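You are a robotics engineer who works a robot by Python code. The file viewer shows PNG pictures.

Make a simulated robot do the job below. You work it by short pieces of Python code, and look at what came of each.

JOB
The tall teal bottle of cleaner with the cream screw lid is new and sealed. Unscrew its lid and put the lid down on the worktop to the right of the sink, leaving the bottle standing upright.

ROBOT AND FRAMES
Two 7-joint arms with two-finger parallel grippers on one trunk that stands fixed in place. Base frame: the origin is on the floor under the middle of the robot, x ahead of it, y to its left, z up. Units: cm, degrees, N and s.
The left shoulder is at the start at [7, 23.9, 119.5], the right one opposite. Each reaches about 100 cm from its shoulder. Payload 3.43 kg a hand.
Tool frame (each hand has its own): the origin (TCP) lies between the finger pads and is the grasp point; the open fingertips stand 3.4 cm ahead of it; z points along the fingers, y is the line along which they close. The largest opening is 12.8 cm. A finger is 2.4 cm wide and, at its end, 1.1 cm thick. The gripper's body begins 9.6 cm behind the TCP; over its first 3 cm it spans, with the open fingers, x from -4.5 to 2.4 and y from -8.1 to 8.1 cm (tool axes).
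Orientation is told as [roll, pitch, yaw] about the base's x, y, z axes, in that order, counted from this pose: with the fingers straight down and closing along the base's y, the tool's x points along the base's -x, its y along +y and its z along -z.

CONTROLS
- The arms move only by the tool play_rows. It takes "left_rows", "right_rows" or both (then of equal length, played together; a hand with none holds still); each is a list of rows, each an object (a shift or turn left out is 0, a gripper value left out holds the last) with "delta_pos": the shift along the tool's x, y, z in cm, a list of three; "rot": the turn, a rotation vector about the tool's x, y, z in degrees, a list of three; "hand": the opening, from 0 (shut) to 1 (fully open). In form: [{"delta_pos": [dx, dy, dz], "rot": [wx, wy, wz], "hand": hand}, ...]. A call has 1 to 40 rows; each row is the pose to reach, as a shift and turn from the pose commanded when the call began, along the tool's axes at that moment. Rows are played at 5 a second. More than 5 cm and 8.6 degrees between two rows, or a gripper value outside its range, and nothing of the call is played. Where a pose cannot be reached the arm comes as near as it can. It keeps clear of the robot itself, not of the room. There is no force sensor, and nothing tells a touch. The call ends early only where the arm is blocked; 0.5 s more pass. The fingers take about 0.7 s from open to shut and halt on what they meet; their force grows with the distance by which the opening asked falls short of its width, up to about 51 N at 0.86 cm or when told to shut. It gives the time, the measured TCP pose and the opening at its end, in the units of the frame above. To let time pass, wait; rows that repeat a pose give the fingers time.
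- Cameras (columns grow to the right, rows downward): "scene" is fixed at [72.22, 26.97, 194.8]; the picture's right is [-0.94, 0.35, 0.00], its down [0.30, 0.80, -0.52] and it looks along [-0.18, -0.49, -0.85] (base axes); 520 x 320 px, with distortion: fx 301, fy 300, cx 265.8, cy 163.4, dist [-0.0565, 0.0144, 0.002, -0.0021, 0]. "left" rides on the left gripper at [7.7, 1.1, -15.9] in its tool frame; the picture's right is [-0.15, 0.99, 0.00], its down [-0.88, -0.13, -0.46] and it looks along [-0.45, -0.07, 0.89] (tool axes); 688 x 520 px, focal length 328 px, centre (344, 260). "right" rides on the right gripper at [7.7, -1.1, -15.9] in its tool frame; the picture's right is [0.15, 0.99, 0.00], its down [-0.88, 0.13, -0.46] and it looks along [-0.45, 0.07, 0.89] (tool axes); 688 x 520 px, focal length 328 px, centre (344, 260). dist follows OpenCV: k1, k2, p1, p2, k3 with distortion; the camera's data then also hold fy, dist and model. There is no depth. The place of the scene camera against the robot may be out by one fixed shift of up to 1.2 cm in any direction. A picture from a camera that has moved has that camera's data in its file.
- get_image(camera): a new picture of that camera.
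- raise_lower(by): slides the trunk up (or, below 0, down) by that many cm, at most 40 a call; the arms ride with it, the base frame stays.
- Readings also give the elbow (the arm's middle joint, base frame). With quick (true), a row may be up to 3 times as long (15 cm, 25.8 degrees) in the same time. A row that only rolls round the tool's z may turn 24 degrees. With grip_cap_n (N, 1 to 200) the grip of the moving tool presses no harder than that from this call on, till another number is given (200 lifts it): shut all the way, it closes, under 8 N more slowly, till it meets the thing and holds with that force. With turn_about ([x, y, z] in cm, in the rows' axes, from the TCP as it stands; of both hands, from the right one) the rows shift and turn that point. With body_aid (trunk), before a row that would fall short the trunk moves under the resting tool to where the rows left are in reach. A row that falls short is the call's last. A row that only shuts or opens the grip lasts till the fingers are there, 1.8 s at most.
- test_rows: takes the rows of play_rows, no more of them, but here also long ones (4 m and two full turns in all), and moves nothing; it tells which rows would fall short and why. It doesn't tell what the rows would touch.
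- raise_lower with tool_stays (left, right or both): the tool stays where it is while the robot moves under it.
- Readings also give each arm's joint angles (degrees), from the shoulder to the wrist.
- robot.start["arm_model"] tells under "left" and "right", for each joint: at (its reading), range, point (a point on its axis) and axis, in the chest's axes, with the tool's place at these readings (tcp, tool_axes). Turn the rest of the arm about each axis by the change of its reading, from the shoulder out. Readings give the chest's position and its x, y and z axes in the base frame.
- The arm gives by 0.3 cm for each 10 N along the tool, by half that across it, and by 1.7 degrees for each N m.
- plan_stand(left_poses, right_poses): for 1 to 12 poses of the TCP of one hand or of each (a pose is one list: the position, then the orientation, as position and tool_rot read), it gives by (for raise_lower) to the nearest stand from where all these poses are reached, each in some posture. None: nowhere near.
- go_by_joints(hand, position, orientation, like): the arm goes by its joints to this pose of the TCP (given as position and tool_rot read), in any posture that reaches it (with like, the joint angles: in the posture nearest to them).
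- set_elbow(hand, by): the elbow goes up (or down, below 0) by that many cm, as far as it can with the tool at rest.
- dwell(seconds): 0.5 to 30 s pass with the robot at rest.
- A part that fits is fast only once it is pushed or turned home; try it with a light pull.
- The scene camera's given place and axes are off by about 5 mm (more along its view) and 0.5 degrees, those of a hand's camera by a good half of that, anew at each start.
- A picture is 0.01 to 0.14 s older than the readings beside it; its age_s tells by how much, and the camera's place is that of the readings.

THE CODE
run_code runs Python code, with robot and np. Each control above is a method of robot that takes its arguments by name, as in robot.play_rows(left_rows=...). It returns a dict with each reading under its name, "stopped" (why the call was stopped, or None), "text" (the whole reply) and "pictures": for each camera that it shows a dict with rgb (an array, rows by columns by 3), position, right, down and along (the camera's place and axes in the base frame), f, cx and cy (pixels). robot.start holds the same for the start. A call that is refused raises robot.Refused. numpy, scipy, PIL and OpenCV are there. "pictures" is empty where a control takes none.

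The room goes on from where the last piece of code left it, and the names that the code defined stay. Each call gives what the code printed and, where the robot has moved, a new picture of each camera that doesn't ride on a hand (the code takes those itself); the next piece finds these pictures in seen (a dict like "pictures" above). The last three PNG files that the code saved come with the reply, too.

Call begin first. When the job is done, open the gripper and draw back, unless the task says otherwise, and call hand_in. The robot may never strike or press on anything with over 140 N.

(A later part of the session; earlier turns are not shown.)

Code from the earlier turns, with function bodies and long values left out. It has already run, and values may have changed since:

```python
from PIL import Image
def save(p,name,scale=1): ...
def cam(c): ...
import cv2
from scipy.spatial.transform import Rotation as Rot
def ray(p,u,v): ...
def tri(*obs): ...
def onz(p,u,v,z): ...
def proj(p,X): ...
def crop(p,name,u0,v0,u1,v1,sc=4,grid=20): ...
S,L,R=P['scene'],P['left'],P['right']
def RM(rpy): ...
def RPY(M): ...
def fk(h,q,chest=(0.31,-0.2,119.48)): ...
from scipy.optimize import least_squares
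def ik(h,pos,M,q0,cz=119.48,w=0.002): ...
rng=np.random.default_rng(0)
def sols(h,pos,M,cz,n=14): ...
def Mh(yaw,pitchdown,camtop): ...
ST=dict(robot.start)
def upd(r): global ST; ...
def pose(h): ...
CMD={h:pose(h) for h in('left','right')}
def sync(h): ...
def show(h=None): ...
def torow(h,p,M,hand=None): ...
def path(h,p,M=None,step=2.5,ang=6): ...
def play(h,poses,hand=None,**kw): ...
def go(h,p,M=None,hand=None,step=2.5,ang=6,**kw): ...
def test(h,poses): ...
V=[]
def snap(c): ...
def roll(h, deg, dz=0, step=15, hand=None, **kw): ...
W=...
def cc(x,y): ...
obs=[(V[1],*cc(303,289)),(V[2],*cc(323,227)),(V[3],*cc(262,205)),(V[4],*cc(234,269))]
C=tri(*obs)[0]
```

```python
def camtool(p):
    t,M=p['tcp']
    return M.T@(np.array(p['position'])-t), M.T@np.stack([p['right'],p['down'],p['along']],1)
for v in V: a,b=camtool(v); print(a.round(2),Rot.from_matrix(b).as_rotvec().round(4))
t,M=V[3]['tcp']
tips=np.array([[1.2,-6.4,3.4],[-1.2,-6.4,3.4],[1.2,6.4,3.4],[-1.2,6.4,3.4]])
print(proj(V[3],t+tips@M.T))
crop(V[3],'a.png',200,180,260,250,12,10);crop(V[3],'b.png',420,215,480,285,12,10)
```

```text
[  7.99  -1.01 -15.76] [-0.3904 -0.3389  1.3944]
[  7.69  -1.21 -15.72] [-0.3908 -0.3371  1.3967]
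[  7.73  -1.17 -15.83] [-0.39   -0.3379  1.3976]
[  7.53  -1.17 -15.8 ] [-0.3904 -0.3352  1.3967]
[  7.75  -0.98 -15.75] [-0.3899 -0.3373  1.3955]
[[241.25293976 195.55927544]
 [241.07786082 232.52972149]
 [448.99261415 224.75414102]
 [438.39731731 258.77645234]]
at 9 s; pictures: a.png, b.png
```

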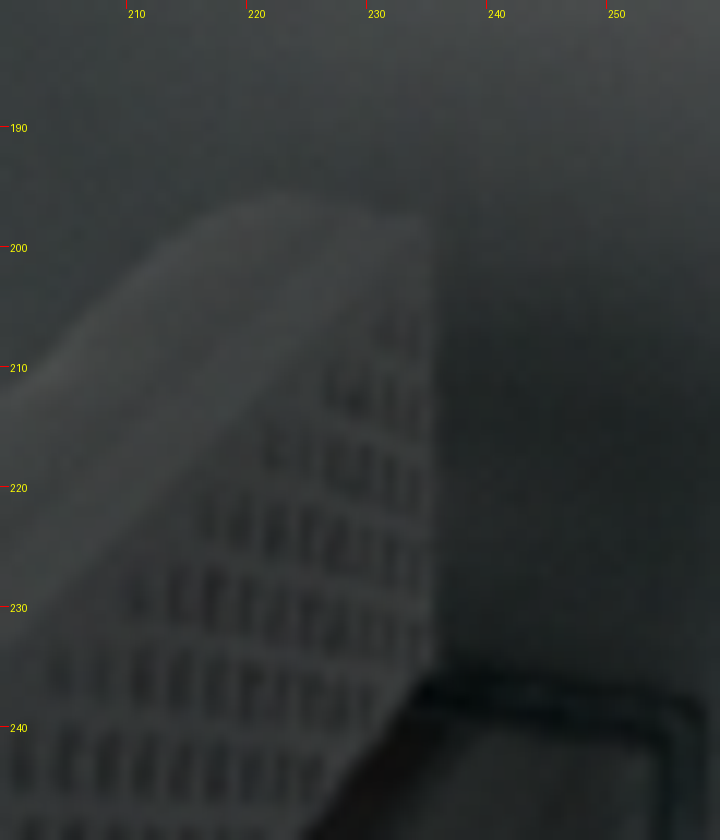

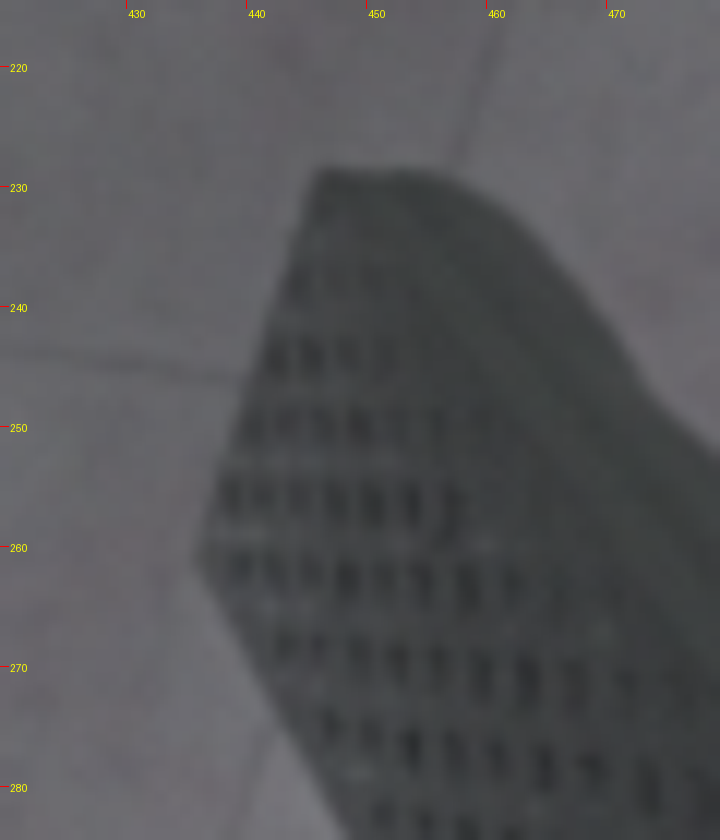

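```python
Rr=dict(R); Rr['tcp']=(np.array(robot.start['right_position']),RM(robot.start['right_tool_rot']))
views=V+[Rr]
c0=np.mean([camtool(v)[0] for v in views],0); Rc0=Rot.from_matrix([camtool(v)[1] for v in views]).mean().as_matrix()
print(c0)
# tool poses implied by the camera data
def toolpose(v):
    Mc=np.stack([v['right'],v['down'],v['along']],1); M=Mc@Rc0.T
    return np.array(v['position'])-M@c0, M
sift=cv2.SIFT_create(4000,contrastThreshold=0.02)
mask=np.full((520,688),255,np.uint8)
cv2.fillPoly(mask,[np.array([(0,305),(60,300),(215,188),(243,190),(243,240),(185,325),(490,358),(428,262),(440,220),(470,225),(590,365),(688,400),(688,520),(0,520)])],0)
def matches(views,pairs):
    F=[sift.detectAndCompute(cv2.cvtColor(v['rgb'],cv2.COLOR_RGB2GRAY),mask) for v in views]
    out=[]
    for i,j in pairs:
        m=cv2.BFMatcher().knnMatch(F[i][1],F[j][1],k=2);k=0;tmp=[]
        for a,b in m:
            if a.distance<0.75*b.distance:
                u=F[i][0][a.queryIdx].pt;w=F[j][0][a.trainIdx].pt
                X,e=tri((views[i],*u),(views[j],*w))
                if max(e)<0.8 and -10<X[2]<120: tmp.append((i,j,u,w))
        if len(tmp)>60: tmp=[tmp[k] for k in rng.choice(len(tmp),60,replace=False)]
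        out+=tmp; print((i,j),len(tmp),end='; ')
    return out
MT=matches(views,[(i,j) for i in range(6) for j in range(i+1,6)])
tipuv=np.array([(235.5,197.5),(236,234.5),(445.7,228.5),(435.6,261)])
def mk(x,k,views):
    t,M=toolpose(views[k]); d=x[6+6*k:12+6*k]
    t=t+d[:3];M=Rot.from_rotvec(np.radians(d[3:])).as_matrix()@M
    Mc=M@Rc0@Rot.from_rotvec(np.radians(x[3:6])).as_matrix()
    return dict(position=t+M@(c0+x[:3]),right=Mc[:,0],down=Mc[:,1],along=Mc[:,2],f=328.5,cx=343.5,cy=259.5,rgb=views[k]['rgb'])
def BA(views,MT):
    I=np.array([m[0] for m in MT]);J=np.array([m[1] for m in MT]);U=np.array([m[2] for m in MT]);Wv=np.array([m[3] for m in MT])
    def f(x):
        cs=[mk(x,k,views) for k in range(len(views))]
        O=np.array([c['position'] for c in cs]);Ms=np.array([np.stack([c['right'],c['down'],c['along']],1) for c in cs])
        def d(I,U):
            a=np.c_[(U-[343.5,259.5])/328.5,np.ones(len(U))];a=np.einsum('nij,nj->ni',Ms[I],a);return a/np.linalg.norm(a,axis=1)[:,None]
        d1,d2=d(I,U),d(J,Wv);b=O[J]-O[I];n1=np.cross(b,d1);n2=np.cross(b,d2)
        e=np.sum(n1*d2,1)/np.sqrt(np.sum(n1**2,1)+np.sum(n2**2,1))*328.5/0.3
        e=np.sign(e)*np.sqrt(2*np.log1p(e**2/2))
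        Mc=Rc0@Rot.from_rotvec(np.radians(x[3:6])).as_matrix()
        pc=dict(position=c0+x[:3],right=Mc[:,0],down=Mc[:,1],along=Mc[:,2],f=328.5,cx=343.5,cy=259.5)
        return np.r_[e,(proj(pc,tips)-tipuv).ravel()/1.0,x[:3]/0.25,x[3:6]/0.3,(x[6:].reshape(-1,6)/[.1,.1,.1,.12,.12,.12]).ravel()]
    r=least_squares(f,np.zeros(6+6*len(views)));print('\nhand-eye',r.x[:6].round(2),'rms',np.sqrt(np.mean(r.fun[:len(MT)]**2)).round(2),'tips',r.fun[len(MT):len(MT)+8].round(1))
    print(r.x[6:].reshape(-1,6).round(2))
    return r.x,[mk(r.x,k,views) for k in range(len(views))]
XB,VC=BA(views,MT)
obs=[(VC[1],*cc(303,289)),(VC[2],*cc(323,227)),(VC[3],*cc(262,205)),(VC[4],*cc(234,269)),(VC[0],345.2,194.2),(VC[5],406.8,269)]
print('cap',tri(*obs))
XS=np.array([tri((VC[i],*u),(VC[j],*w))[0] for i,j,u,w in MT if abs(i-j)>0 and np.linalg.norm(VC[i]['position']-VC[j]['position'])>8])
print(np.histogram(XS[:,2],np.arange(88,97,.5)), 'floor',np.median(XS[XS[:,2]<8][:,2]) if (XS[:,2]<8).any() else None)
```

```text
[  7.76321803  -1.09405655 -15.7753436 ]
(0, 1) 60; (0, 2) 60; (0, 3) 38; (0, 4) 60; (0, 5) 60; (1, 2) 60; (1, 3) 38; (1, 4) 60; (1, 5) 60; (2, 3) 60; (2, 4) 45; (2, 5) 30; (3, 4) 60; (3, 5) 25; (4, 5) 39; 
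hand-eye [-0.04  0.1   0.21 -0.08  0.21 -0.04] rms 0.95 tips [ 0.5  0.4  0.   0.5 -0.4 -0.9 -0.9  0.6]
[[ 0.02 -0.02 -0.04  0.03  0.01 -0.08]
 [-0.08  0.    0.01 -0.03  0.01  0.03]
 [-0.01  0.05  0.01 -0.02  0.03  0.06]
 [ 0.06 -0.05  0.03 -0.01 -0.04  0.11]
 [-0.04 -0.01 -0.    0.    0.03 -0.02]
 [ 0.04  0.04 -0.01  0.03 -0.04 -0.1 ]]
cap (array([ 41.9 , -37.93, 115.96]), [0.02, 0.01, 0.02, 0.02, 0.01, 0.03])
(array([  0,   1,   0,   0,   3,  32, 397,  48,  15,  14,  36,   3,   1,
         1,   0,   0,   0]), array([88. , 88.5, 89. , 89.5, 90. , 90.5, 91. , 91.5, 92. , 92.5, 93. ,
       93.5, 94. , 94.5, 95. , 95.5, 96. , 96.5])) floor 2.1950000000000003
at 9 s; pictures: none, as the robot has not moved
```

```python
CAP=np.array([41.9,-37.93,116.0]);ZT=91.25
OB=[(np.array([42.2,-13.8,95.5]),4.5)]+[(np.array([42.6,-13.8,z]),2.0) for z in (101,104,107)]+[(np.array([42.4,-18.3,110.3])*(1-t)+t*np.array([44.1,-8.2,108.5]),1.8) for t in np.linspace(0,1,6)]
def clear(q,cz):
    p,M,pts=fk('left',q,(0.31,-.2,cz))
    S_=[(pts[3]*(1-t)+pts[5]*t,5.0) for t in np.linspace(0,1,15)]+[(pts[3],7.0)]+[(p-M[:,2]*d,5.0) for d in (12,16,20,24)]+[(p-M[:,2]*11+M[:,1]*s,3.0) for s in(-6,6)]
    return min(np.linalg.norm(a-b)-ra-rb for a,ra in S_ for b,rb in OB), pts[3]
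for cz in (120,126,132):
  for yaw in (-38,-45,-52):
    for pd in (0,10):
        M=Mh(yaw,pd,1);p=np.array([41.9,-37.93,105.5])+M[:,2]*0.5
        s=''
        for j1 in (40,65,90):
            q,e=ik('left',p,M,np.array([j1,-15,-105,100,-20,-80,-85.]),cz,0.004)
            c,el=clear(q,cz); s+=f' | e{e:.1f} c{c:.1f} q{q[:4].round(0)} el{el.round(0)}'
        print(cz,yaw,pd,s)
```

```text
120 -38 0  | e0.0 c3.7 q[ 55. -21. -94. 104.] el[39.  6. 98.] | e0.0 c3.7 q[ 56. -21. -94. 104.] el[39.  6. 98.] | e0.0 c3.7 q[ 56. -21. -94. 104.] el[39.  6. 98.]
120 -38 10  | e0.9 c4.5 q[ 58. -21. -90. 107.] el[ 40.   6. 100.] | e0.9 c4.5 q[ 58. -21. -90. 107.] el[ 40.   6. 100.] | e0.9 c4.5 q[ 58. -21. -90. 107.] el[ 40.   6. 100.]
120 -45 0  | e0.0 c3.9 q[ 62. -18. -97. 107.] el[ 42.   8. 101.] | e0.0 c1.9 q[  70.  -19. -102.  107.] el[ 44.   7. 106.] | e0.0 c0.7 q[  78.  -21. -107.  107.] el[ 45.   6. 111.]
120 -45 10  | e0.0 c2.7 q[ 65. -19. -92. 108.] el[ 43.   7. 103.] | e0.0 c1.0 q[ 73. -20. -97. 108.] el[ 44.   6. 108.] | e0.0 c1.0 q[  80.  -21. -102.  108.] el[ 45.   6. 113.]
120 -52 0  | e0.0 c3.4 q[ 65. -15. -97. 109.] el[ 44.  10. 102.] | e0.0 c1.5 q[  72.  -16. -102.  109.] el[ 45.   9. 107.] | e0.0 c0.5 q[  80.  -18. -107.  109.] el[ 46.   8. 112.]
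120 -52 10  | e0.0 c1.8 q[ 67. -16. -93. 110.] el[ 44.   9. 105.] | e0.0 c0.8 q[ 76. -17. -98. 110.] el[ 46.   9. 110.] | e0.0 c1.2 q[  83.  -18. -103.  110.] el[ 46.   8. 115.]
126 -38 0  | e0.0 c5.0 q[  56.  -20. -102.  100.] el[ 39.   6. 104.] | e0.0 c3.5 q[  61.  -21. -105.  100.] el[ 40.   6. 106.] | e0.0 c3.5 q[  61.  -21. -105.  100.] el[ 40.   6. 106.]
126 -38 10  | e0.0 c3.8 q[ 58. -21. -98. 103.] el[ 40.   6. 105.] | e0.0 c3.5 q[ 59. -21. -99. 103.] el[ 40.   6. 106.] | e0.0 c3.5 q[ 59. -21. -99. 103.] el[ 40.   6. 106.]
126 -45 0  | e0.0 c4.3 q[  58.  -17. -102.  103.] el[ 41.   9. 104.] | e0.0 c2.4 q[  66.  -19. -108.  103.] el[ 43.   7. 109.] | e0.0 c1.5 q[  73.  -21. -113.  103.] el[ 44.   6. 113.]
126 -45 10  | e0.0 c3.2 q[ 60. -18. -98. 105.] el[ 41.   8. 106.] | e0.0 c1.9 q[  68.  -19. -103.  105.] el[ 43.   7. 111.] | e0.0 c2.1 q[  76.  -21. -108.  105.] el[ 44.   6. 115.]
126 -52 0  | e0.0 c3.5 q[  61.  -14. -102.  104.] el[ 42.  11. 105.] | e0.0 c2.0 q[  68.  -16. -108.  104.] el[ 44.   9. 110.] | e0.0 c1.2 q[  75.  -18. -113.  104.] el[ 45.   8. 114.]
126 -52 10  | e0.0 c2.4 q[ 63. -14. -99. 107.] el[ 43.  10. 107.] | e0.0 c1.7 q[  71.  -16. -104.  107.] el[ 45.   9. 112.] | e0.0 c2.1 q[  78.  -18. -109.  107.] el[ 46.   8. 117.]
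132 -38 0  | e0.0 c5.5 q[  52.  -19. -107.   95.] el[ 38.   7. 107.] | e0.0 c3.9 q[  58.  -21. -112.   95.] el[ 39.   6. 111.] | e0.0 c3.9 q[  58.  -21. -112.   95.] el[ 39.   6. 111.]
132 -38 10  | e0.0 c4.8 q[  54.  -19. -103.   98.] el[ 38.   7. 108.] | e0.0 c3.7 q[  60.  -21. -107.   98.] el[ 40.   6. 112.] | e0.0 c3.7 q[  60.  -21. -107.   98.] el[ 40.   6. 112.]
132 -45 0  | e0.0 c4.8 q[  55.  -16. -107.   97.] el[ 39.   9. 108.] | e0.0 c3.3 q[  61.  -18. -113.   97.] el[ 41.   8. 112.] | e0.0 c2.7 q[  67.  -21. -118.   97.] el[ 42.   6. 116.]
132 -45 10  | e0.0 c4.1 q[  56.  -16. -103.  100.] el[ 40.   9. 109.] | e0.0 c3.3 q[  63.  -18. -109.  100.] el[ 42.   8. 113.] | e0.0 c3.5 q[  70.  -21. -114.  100.] el[ 43.   6. 118.]
132 -52 0  | e0.0 c3.9 q[  57.  -13. -107.   99.] el[ 41.  11. 109.] | e0.0 c2.7 q[  63.  -15. -113.   99.] el[ 43.  10. 113.] | e0.0 c2.2 q[  69.  -18. -118.   99.] el[ 44.   8. 117.]
132 -52 10  | e0.0 c3.3 q[  59.  -14. -104.  102.] el[ 42.  11. 111.] | e0.0 c2.8 q[  66.  -16. -109.  102.] el[ 44.  10. 115.] | e0.0 c3.1 q[  72.  -18. -115.  102.] el[ 45.   8. 119.]
at 9 s; pictures: none, as the robot has not moved
```

```python
p,M=CMD['right']
go('right',[41,-50,127],M)
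upd(robot.raise_lower(by=9)); sync('left');sync('right'); show()
MH=Mh(-43,0,1)
cz=ST['chest position'][2]
pg=np.array([41.9,-37.93,105.5])+MH[:,2]*0.5
qg,e=ik('left',pg,MH,np.array([45,-15,-105,100,-20,-80,-85.]),cz,0.004);print(qg.round(0),e,clear(qg,cz))
pre=pg-MH[:,2]*8+[0,0,21]
qp,e=ik('left',pre,MH,qg,cz,0.004);print(pre,qp.round(0),e,clear(qp,cz))
q0=np.array(ST['left_joint angles'])
for t in np.linspace(0,1,9):
    q=q0+(qp-q0)*t;p,M,pts=fk('left',q,(0.31,-.2,cz));print(p.round(0),M[:,2].round(2),pts[5].round(0),round(clear(q,cz)[0],1))
```

```text
left [44.34, -3.52, 140.64] [-0.1, 0.1, 0.1] w 12.81 q [116.3, 7.6, -64.4, 92.1, -59.9, 115.0, -82.6] el [44.91, 26.74, 148.57]
right [40.87, -49.8, 136.02] [0.2, 0.2, 89.8] w 12.8 q [4.2, 125.8, 13.4, 104.5, -51.0, 96.1, 109.8] el [8.04, -58.27, 154.16]
  t 11.9 chest [0.57, -0.22, 128.42] stopped None
[  58.  -18. -105.  100.  -31.  -79.  -91.] 0.00032187749756224014 (np.float64(4.212091798137998), array([ 40.26019532,   7.98085444, 106.45029815]))
[ 36.41484724 -32.8150123  126.5       ] [  80.  -21.  -90.  125.   -7. -101.  -98.] 0.6398497549886198 (np.float64(10.509297033611912), array([ 45.26739185,   5.56215886, 121.9940406 ]))
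[ 44.  -3. 141.] [ 0. -0. -1.] [ 44.  -3. 165.] 37.9
[ 37. -15. 137.] [-0.25 -0.32 -0.91] [ 43.  -7. 158.] 31.4
[ 30. -24. 137.] [-0.5  -0.57 -0.66] [ 42. -11. 152.] 26.3
[ 25. -31. 139.] [-0.61 -0.74 -0.29] [ 40. -13. 146.] 25.6
[ 24. -35. 143.] [-0.52 -0.85  0.06] [ 36. -15. 141.] 24.0
[ 27. -38. 143.] [-0.26 -0.92  0.3 ] [ 33. -16. 136.] 19.8
[ 31. -39. 141.] [ 0.1  -0.93  0.36] [ 29. -17. 132.] 16.3
[ 35. -37. 134.] [ 0.45 -0.86  0.23] [ 24. -17. 129.] 13.3
[ 37. -32. 126.] [ 0.72 -0.69  0.  ] [ 20. -16. 126.] 10.5
at 12 s; pictures: scene
```

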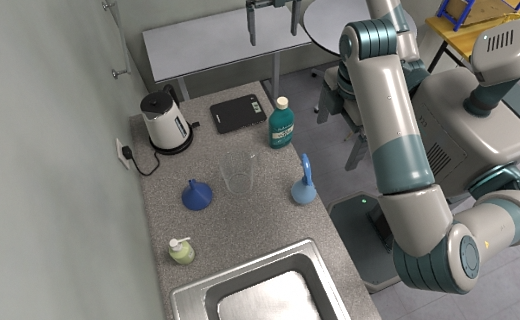

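```python
Mp=Mh(-58,0,1);pre=np.array([39,-28,125.])
qp,e=ik('left',pre,Mp,qg,cz,0.004);print(pre,qp.round(0),e,clear(qp,cz))
r=upd(robot.go_by_joints(hand='left',position=pre.tolist(),orientation=RPY(Mp),like=qp.round(1).tolist()))
show();CMD['left']=(pre,Mp)
print(pose('left')[1].round(2))
L1=snap('left');save(L1,'l.png',1.5);save(snap('right'),'r.png',1.5)
```

```text
[ 39. -28. 125.] [ 78.  -5. -89. 133.  -5. -79. -99.] 0.0025892359666225026 (np.float64(10.726256070108313), array([ 48.55835363,  17.14078034, 120.01399995]))
solution.py:74: UserWarning: Gimbal lock detected. Setting third angle to zero since it is not possible to uniquely determine all angles.
left [38.96, -28.06, 125.04] [-110.9, 89.9, 11.3] w 12.81 q [82.2, -5.0, -91.5, 133.5, -5.6, -80.5, -95.0] el [48.91, 16.79, 122.66]
right [40.83, -49.78, 136.08] [0.2, 0.2, 89.8] w 12.8 q [4.1, 125.9, 13.5, 104.5, -50.9, 96.1, 109.9] el [8.21, -58.08, 154.62]
  t 18.6 chest [0.41, -0.32, 128.5] stopped None
[[-0.   -0.85  0.53]
 [-0.   -0.53 -0.85]
 [ 1.   -0.    0.  ]]
at 19 s; pictures: scene, l.png, r.png
```

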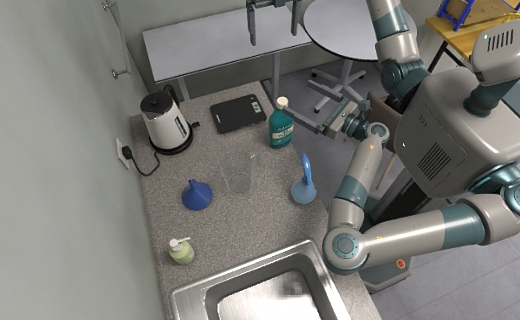

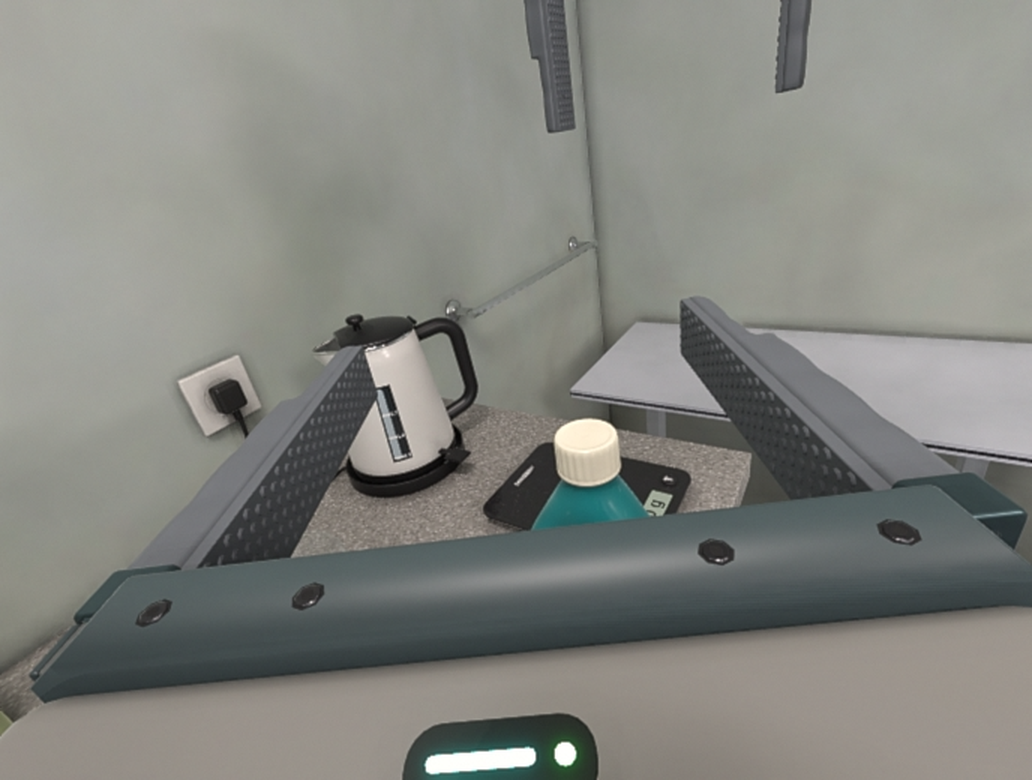

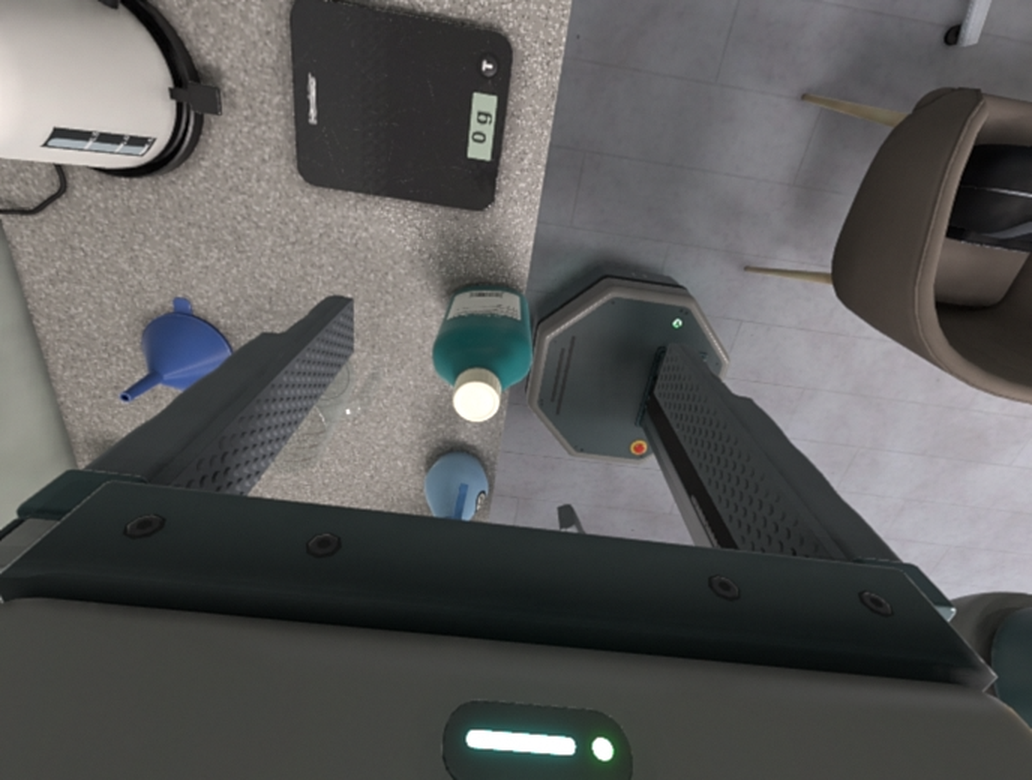

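```python
import warnings;warnings.filterwarnings('ignore')
print('cap in L1',proj(L1,CAP), 'seen',(587/1.5,435/1.5))
MH=Mh(-45,0,1)
ax=np.array([CAP[0],CAP[1],0])
w1=ax-MH[:,2]*4+[0,0,120]
w2=ax+MH[:,2]*0.5+[0,0,106]
test('left',[(w1,MH),(ax-MH[:,2]*2+[0,0,113],MH),(w2,MH)])
go('left',w1,MH,step=1.5,ang=3);show('left');print(clear(np.array(ST['left_joint angles']),ST['chest position'][2]))
L2=snap('left');save(L2,'l.png',1.5);save(snap('right'),'r.png',1.5)
print(proj(L2,CAP)*1.5)
```

```text
cap in L1 [[388.5971781  290.13942297]] seen (391.3333333333333, 290.0)
every row is in reach
left [39.24, -35.02, 120.05] [-45.0, 89.9, 90.1] w 12.81 q [76.2, -19.3, -97.2, 118.7, -13.0, -93.3, -94.1] el [45.4, 6.7, 118.75]
  t 20.3 chest [0.42, -0.44, 128.55] stopped None
(np.float64(7.68046824548886), array([ 45.14006428,   6.74044085, 118.90733324]))
[[530.55273515 423.37525582]]
at 20 s; pictures: scene, l.png, r.png
```

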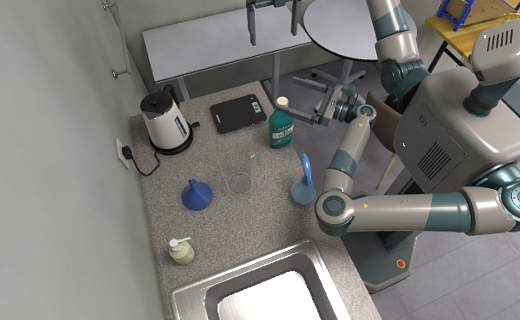

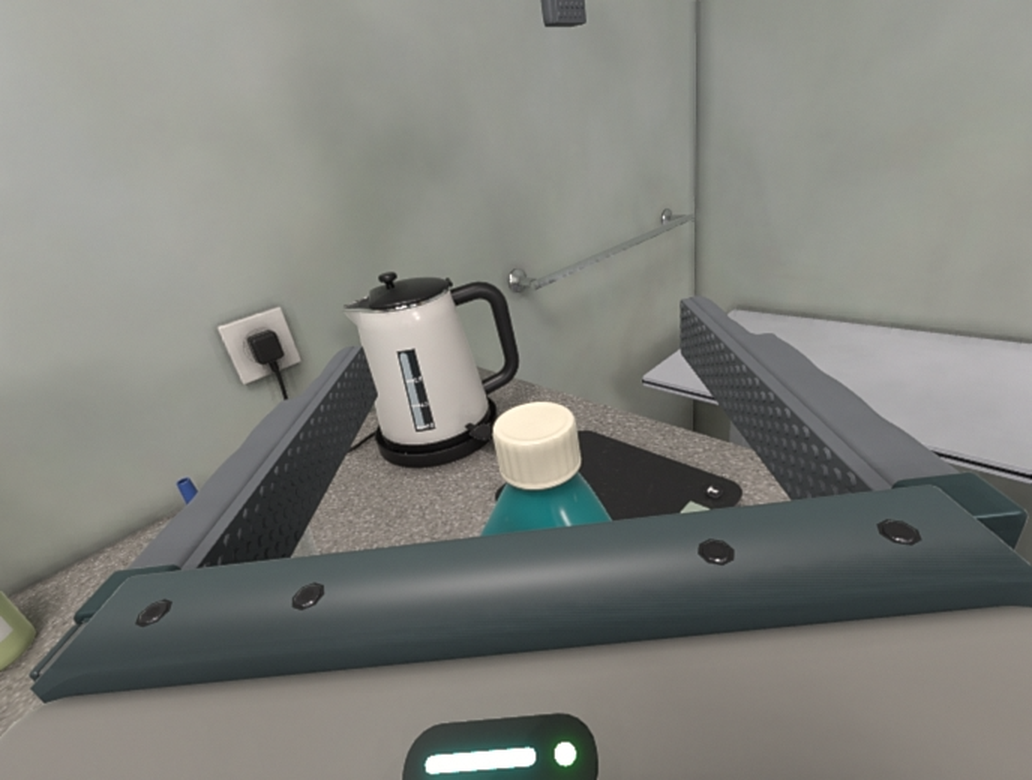

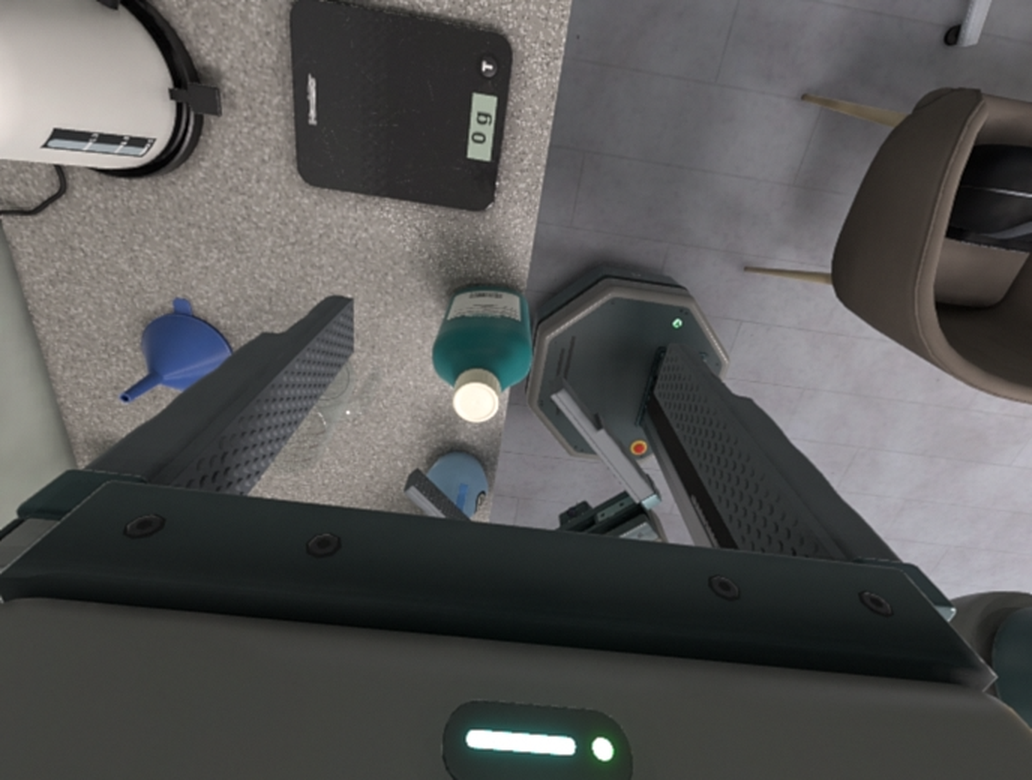

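```python
go('left',ax-MH[:,2]*2.5+[0,0,112],MH,step=1.2);show('left');print(clear(np.array(ST['left_joint angles']),ST['chest position'][2]))
L3=snap('left');save(L3,'l.png',1.5);crop(snap('scene'),'s.png',220,60,420,260,4)
print(proj(L3,CAP)*1.5)
crop(L3,'c.png',270,130,420,270,6,10)
```

```text
left [40.25, -36.09, 112.12] [-45.7, 89.8, 89.4] w 12.81 q [70.4, -18.5, -106.0, 112.0, -20.9, -88.3, -88.6] el [44.16, 7.28, 114.78]
  t 22.1 chest [0.47, -0.23, 128.46] stopped None
(np.float64(3.692703167662212), array([ 44.05617933,   7.37915179, 114.45716215]))
[[496.10048308 255.75464738]]
at 22 s; pictures: scene, l.png, s.png, c.png
```

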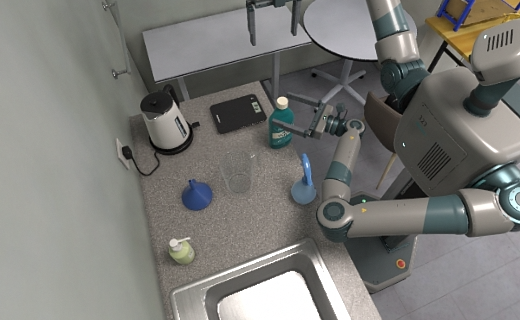

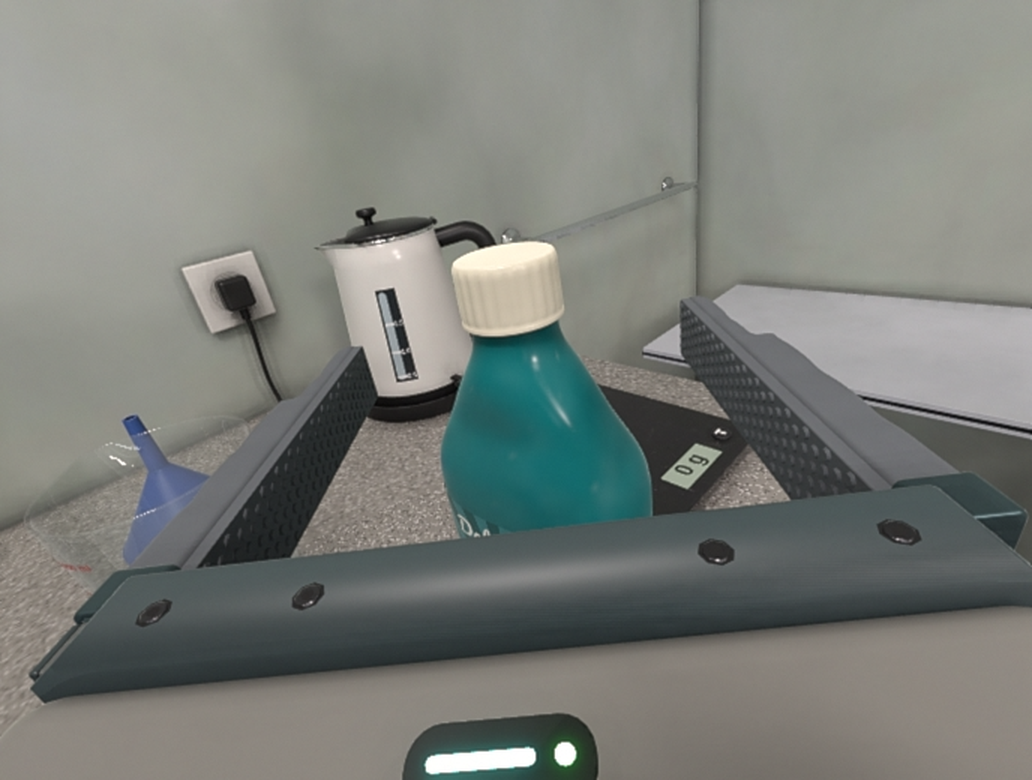

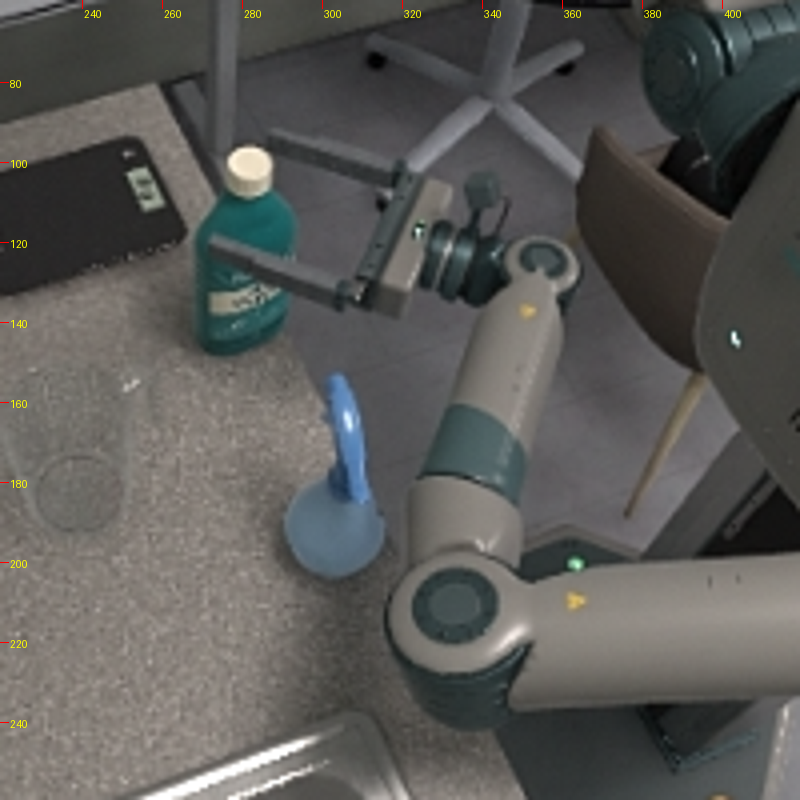

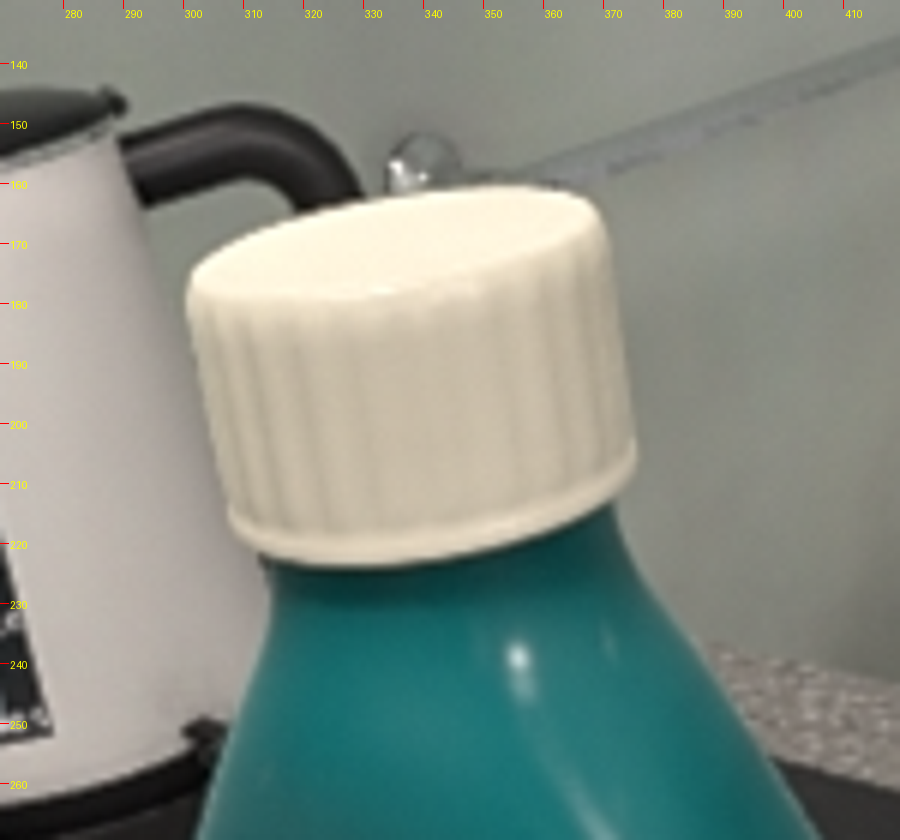

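```python
def onplane(p,u,v,X,n):
    o,d=ray(p,u,v);return (o+d*((X-o)@n)/(d@n))
n=MH[:,2]
g=L3['rgb'].astype(int)
teal=(g[...,1]-g[...,0]>35)&(g[...,2]-g[...,0]>30)&(abs(g[...,1]-g[...,2])<30)
for v in range(230,346,10):
    us=np.where(teal[v,280:445])[0]+280
    a=onplane(L3,us.min(),v,CAP,n);b=onplane(L3,us.max(),v,CAP,n)
    print(v,'L',round((a-CAP)@MH[:,1],2),round(a[2],1),'R',round((b-CAP)@MH[:,1],2),round(b[2],1))
print('cap front top',onplane(L3,337,177.5,CAP-n*1.8,n),'bottom',onplane(L3,343,222.5,CAP-n*2,n))
upd(robot.set_elbow(hand='left',by=-5));show('left');print(clear(np.array(ST['left_joint angles']),ST['chest position'][2]))
```

```text
230 L -1.4 112.7 R 2.15 112.1
240 L -1.7 112.1 R 2.56 111.4
250 L -2.07 111.4 R 2.92 110.7
260 L -2.39 110.8 R 3.24 109.9
270 L -2.72 110.1 R 3.56 109.2
280 L -3.13 109.4 R 3.96 108.3
290 L -3.48 108.7 R 4.43 107.5
300 L -3.79 108.0 R 4.86 106.6
310 L -3.89 107.1 R 5.03 105.8
320 L -3.94 106.3 R 5.21 104.9
330 L -3.85 105.4 R 5.25 104.0
340 L -3.68 104.5 R 5.23 103.1
cap front top [ 40.3581111  -36.92630448 115.98309334] bottom [ 40.25348614 -36.74808673 113.65376498]
left [40.22, -36.09, 112.15] [-26.6, 89.7, 108.3] w 12.81 q [61.6, -16.5, -100.6, 112.0, -25.0, -84.2, -98.5] el [42.11, 8.59, 108.89]
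  t 23.0 chest [0.45, -0.21, 128.49] stopped None
(np.float64(3.662347444856107), array([ 42.08375465,   8.69402594, 108.98889336]))
at 23 s; pictures: scene
```

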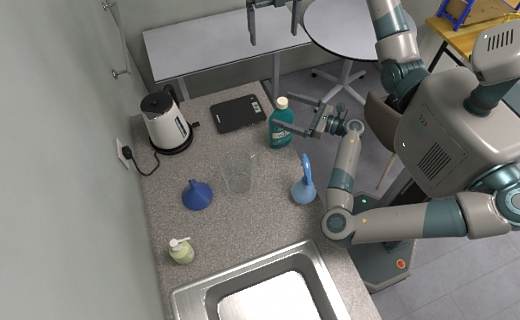

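```python
go('left',ax-MH[:,2]*1.0+[0,0,108],MH,step=1.0);show('left');print(clear(np.array(ST['left_joint angles']),ST['chest position'][2]))
go('left',ax+[0,0,105],MH,step=1.0);show('left');print(clear(np.array(ST['left_joint angles']),ST['chest position'][2]))
L4=snap('left');save(L4,'l.png',1.5);crop(snap('scene'),'s.png',220,60,420,260,4);R4=snap('right');crop(R4,'r.png',240,150,440,350,4)
```

```text
left [41.21, -37.22, 108.1] [-36.0, 89.8, 99.0] w 12.81 q [59.1, -16.1, -103.6, 106.5, -28.7, -79.9, -94.7] el [40.95, 8.95, 107.33]
  t 24.6 chest [0.45, -0.22, 128.48] stopped None
(np.float64(3.7156029063650147), array([ 41.21190389,   9.00603959, 107.26304565]))
left [41.9, -37.94, 105.07] [-32.6, 89.8, 102.3] w 12.81 q [57.3, -15.9, -105.5, 102.3, -31.3, -77.0, -92.0] el [40.57, 8.84, 105.82]
  t 25.8 chest [0.46, -0.22, 128.48] stopped None
(np.float64(4.70373804646198), array([ 40.52112099,   9.17068722, 106.07771167]))
at 26 s; pictures: scene, l.png, s.png, r.png
```

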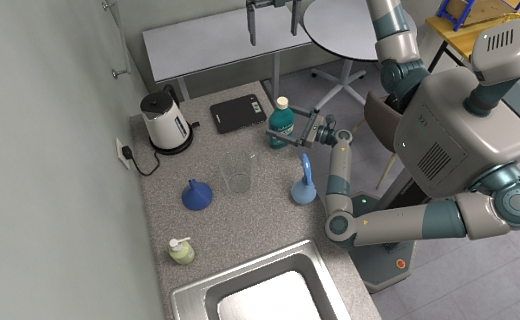

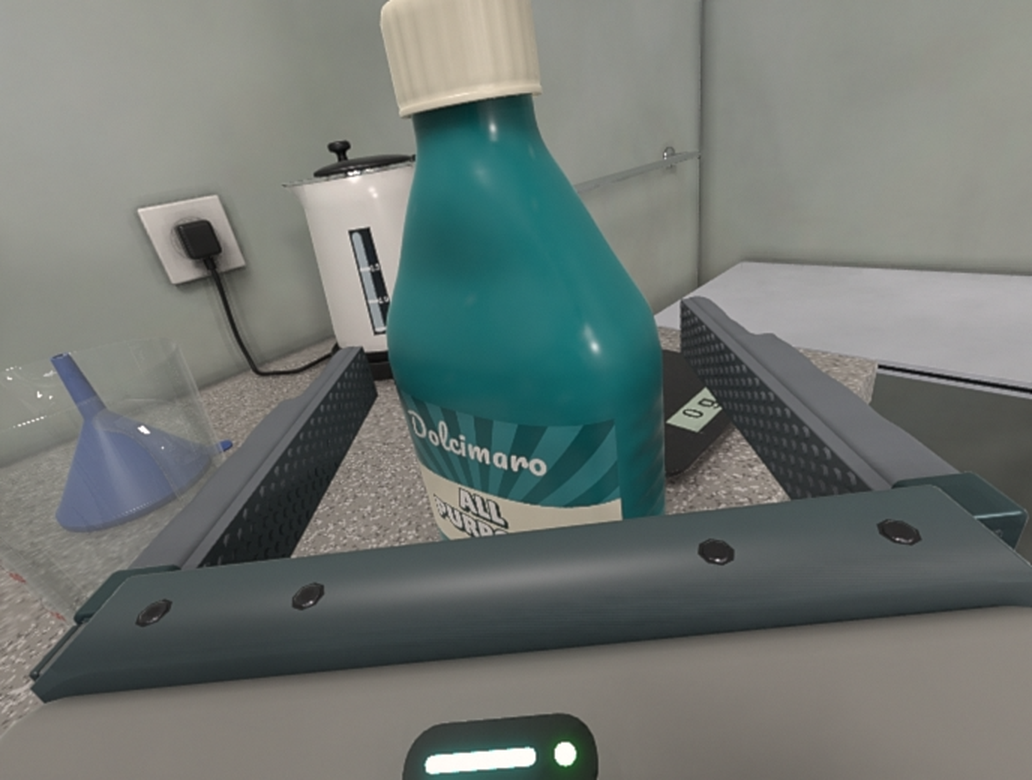

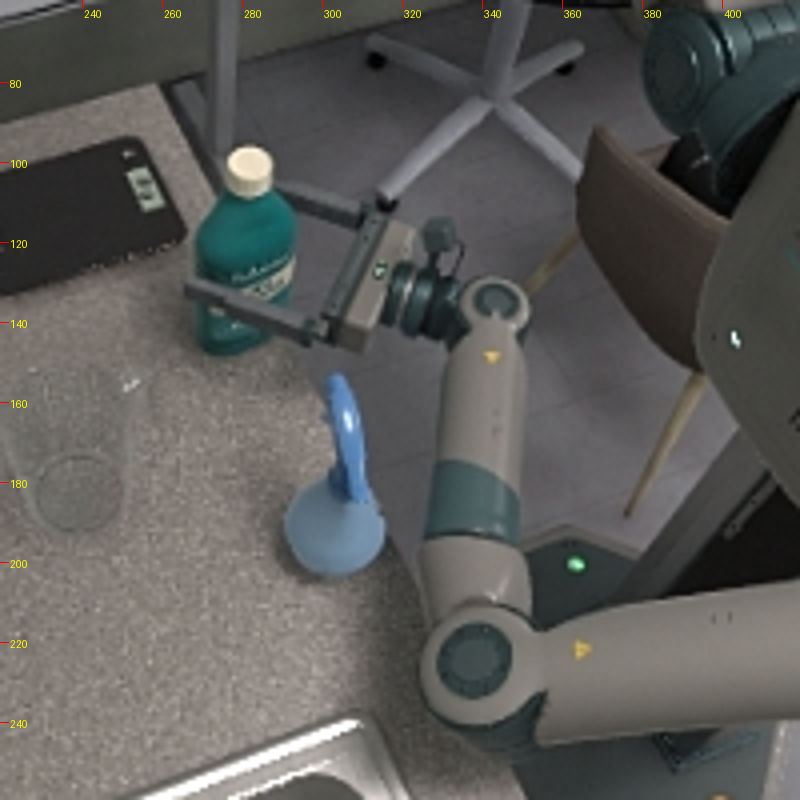

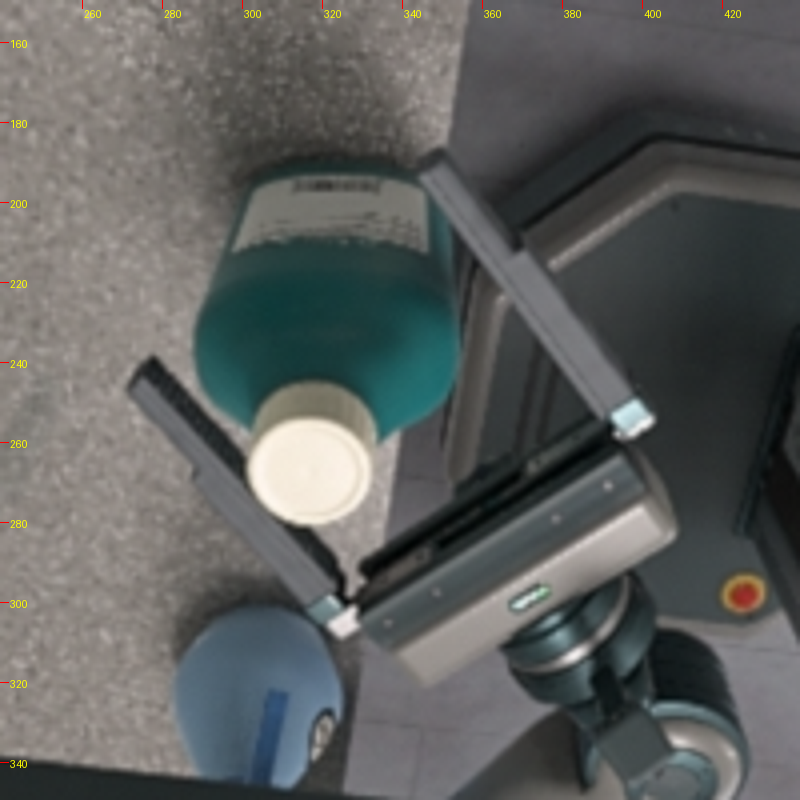

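```python
def grip(h,val,n=1,**kw):
    r=upd(robot.play_rows(**{h+'_rows':[{'hand':float(val)}]*n},**kw));return r
grip('left',0.76,2)
show('left')
grip('left',0,3,grip_cap_n=12);show('left')
grip('left',0,3,grip_cap_n=35);show('left')
L5=snap('left');save(L5,'l.png',1.5);R5=snap('right');crop(R5,'r.png',240,150,440,350,4)
```

```text
left [41.88, -37.96, 105.11] [-24.3, 89.6, 110.6] w 9.68 q [57.3, -16.0, -105.4, 102.3, -31.2, -77.0, -92.1] el [40.42, 9.05, 105.89]
  t 26.6 chest [0.45, -0.22, 128.48] stopped None
left [41.94, -37.93, 105.09] [-11.1, 89.5, 123.9] w 9.26 q [57.3, -15.9, -105.3, 102.3, -31.0, -77.0, -92.1] el [40.3, 9.27, 106.2]
  t 27.5 chest [0.45, -0.22, 128.48] stopped None
left [41.94, -37.94, 105.09] [-14.8, 89.8, 120.3] w 9.24 q [57.2, -16.0, -105.4, 102.2, -31.4, -77.0, -91.9] el [40.59, 9.16, 105.88]
  t 28.4 chest [0.48, -0.19, 128.48] stopped None
at 28 s; pictures: scene, l.png, r.png
```

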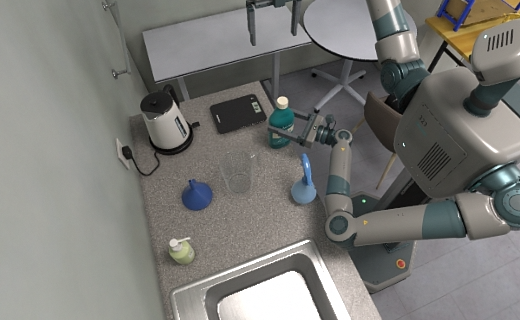

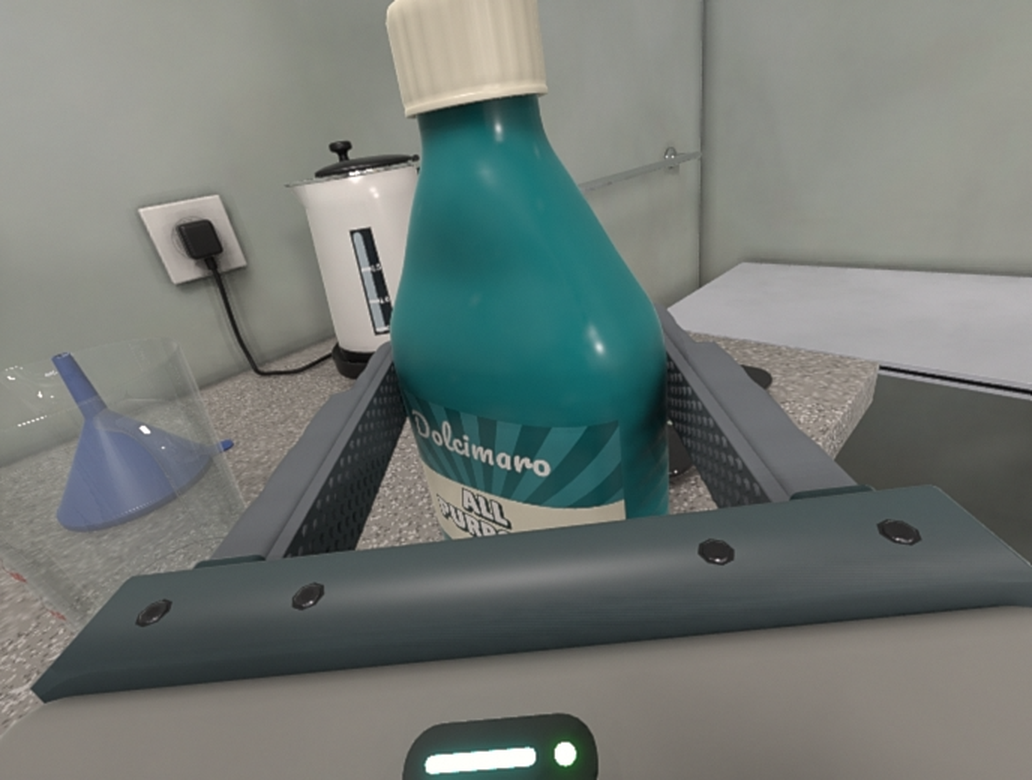

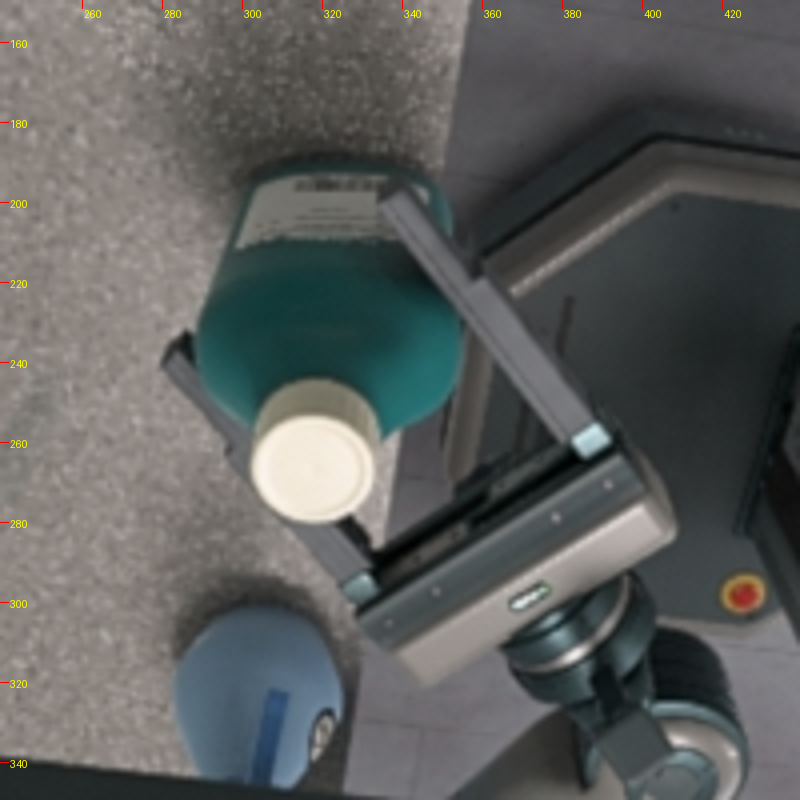

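```python
CAP=np.array([41.79,-38.0,116.0])
Mr=RM([0,0,135])
go('right',[CAP[0],CAP[1],128],Mr,hand=0.5,step=2,ang=6)
go('right',[CAP[0],CAP[1],121],Mr,step=1.2);show()
def fix(p):
    # corrected right camera
    t,M=toolpose(p);Mc=M@Rc0@Rot.from_rotvec(np.radians(XB[3:6])).as_matrix()
    return dict(position=t+M@(c0+XB[:3]),right=Mc[:,0],down=Mc[:,1],along=Mc[:,2],f=328.5,cx=343.5,cy=259.5,rgb=p['rgb'])
R6=snap('right');save(R6,'r.png',1.5);print(proj(fix(R6),CAP));crop(R6,'c.png',260,170,420,310,6,10);save(snap('left'),'l.png',1.5)
```

```text
left [41.91, -37.95, 105.09] [-8.3, 89.7, 126.7] w 9.24 q [57.2, -16.0, -105.4, 102.2, -31.3, -77.0, -92.0] el [40.59, 9.16, 105.88]
right [41.83, -38.05, 121.07] [-0.2, -0.1, 135.3] w 6.4 q [-14.4, 123.3, 23.7, 127.6, -60.3, 75.4, 89.7] el [16.02, -58.95, 151.73]
  t 32.1 chest [0.47, -0.2, 128.51] stopped None
[[338.98080583 219.56157365]]
at 32 s; pictures: scene, r.png, c.png, l.png
```

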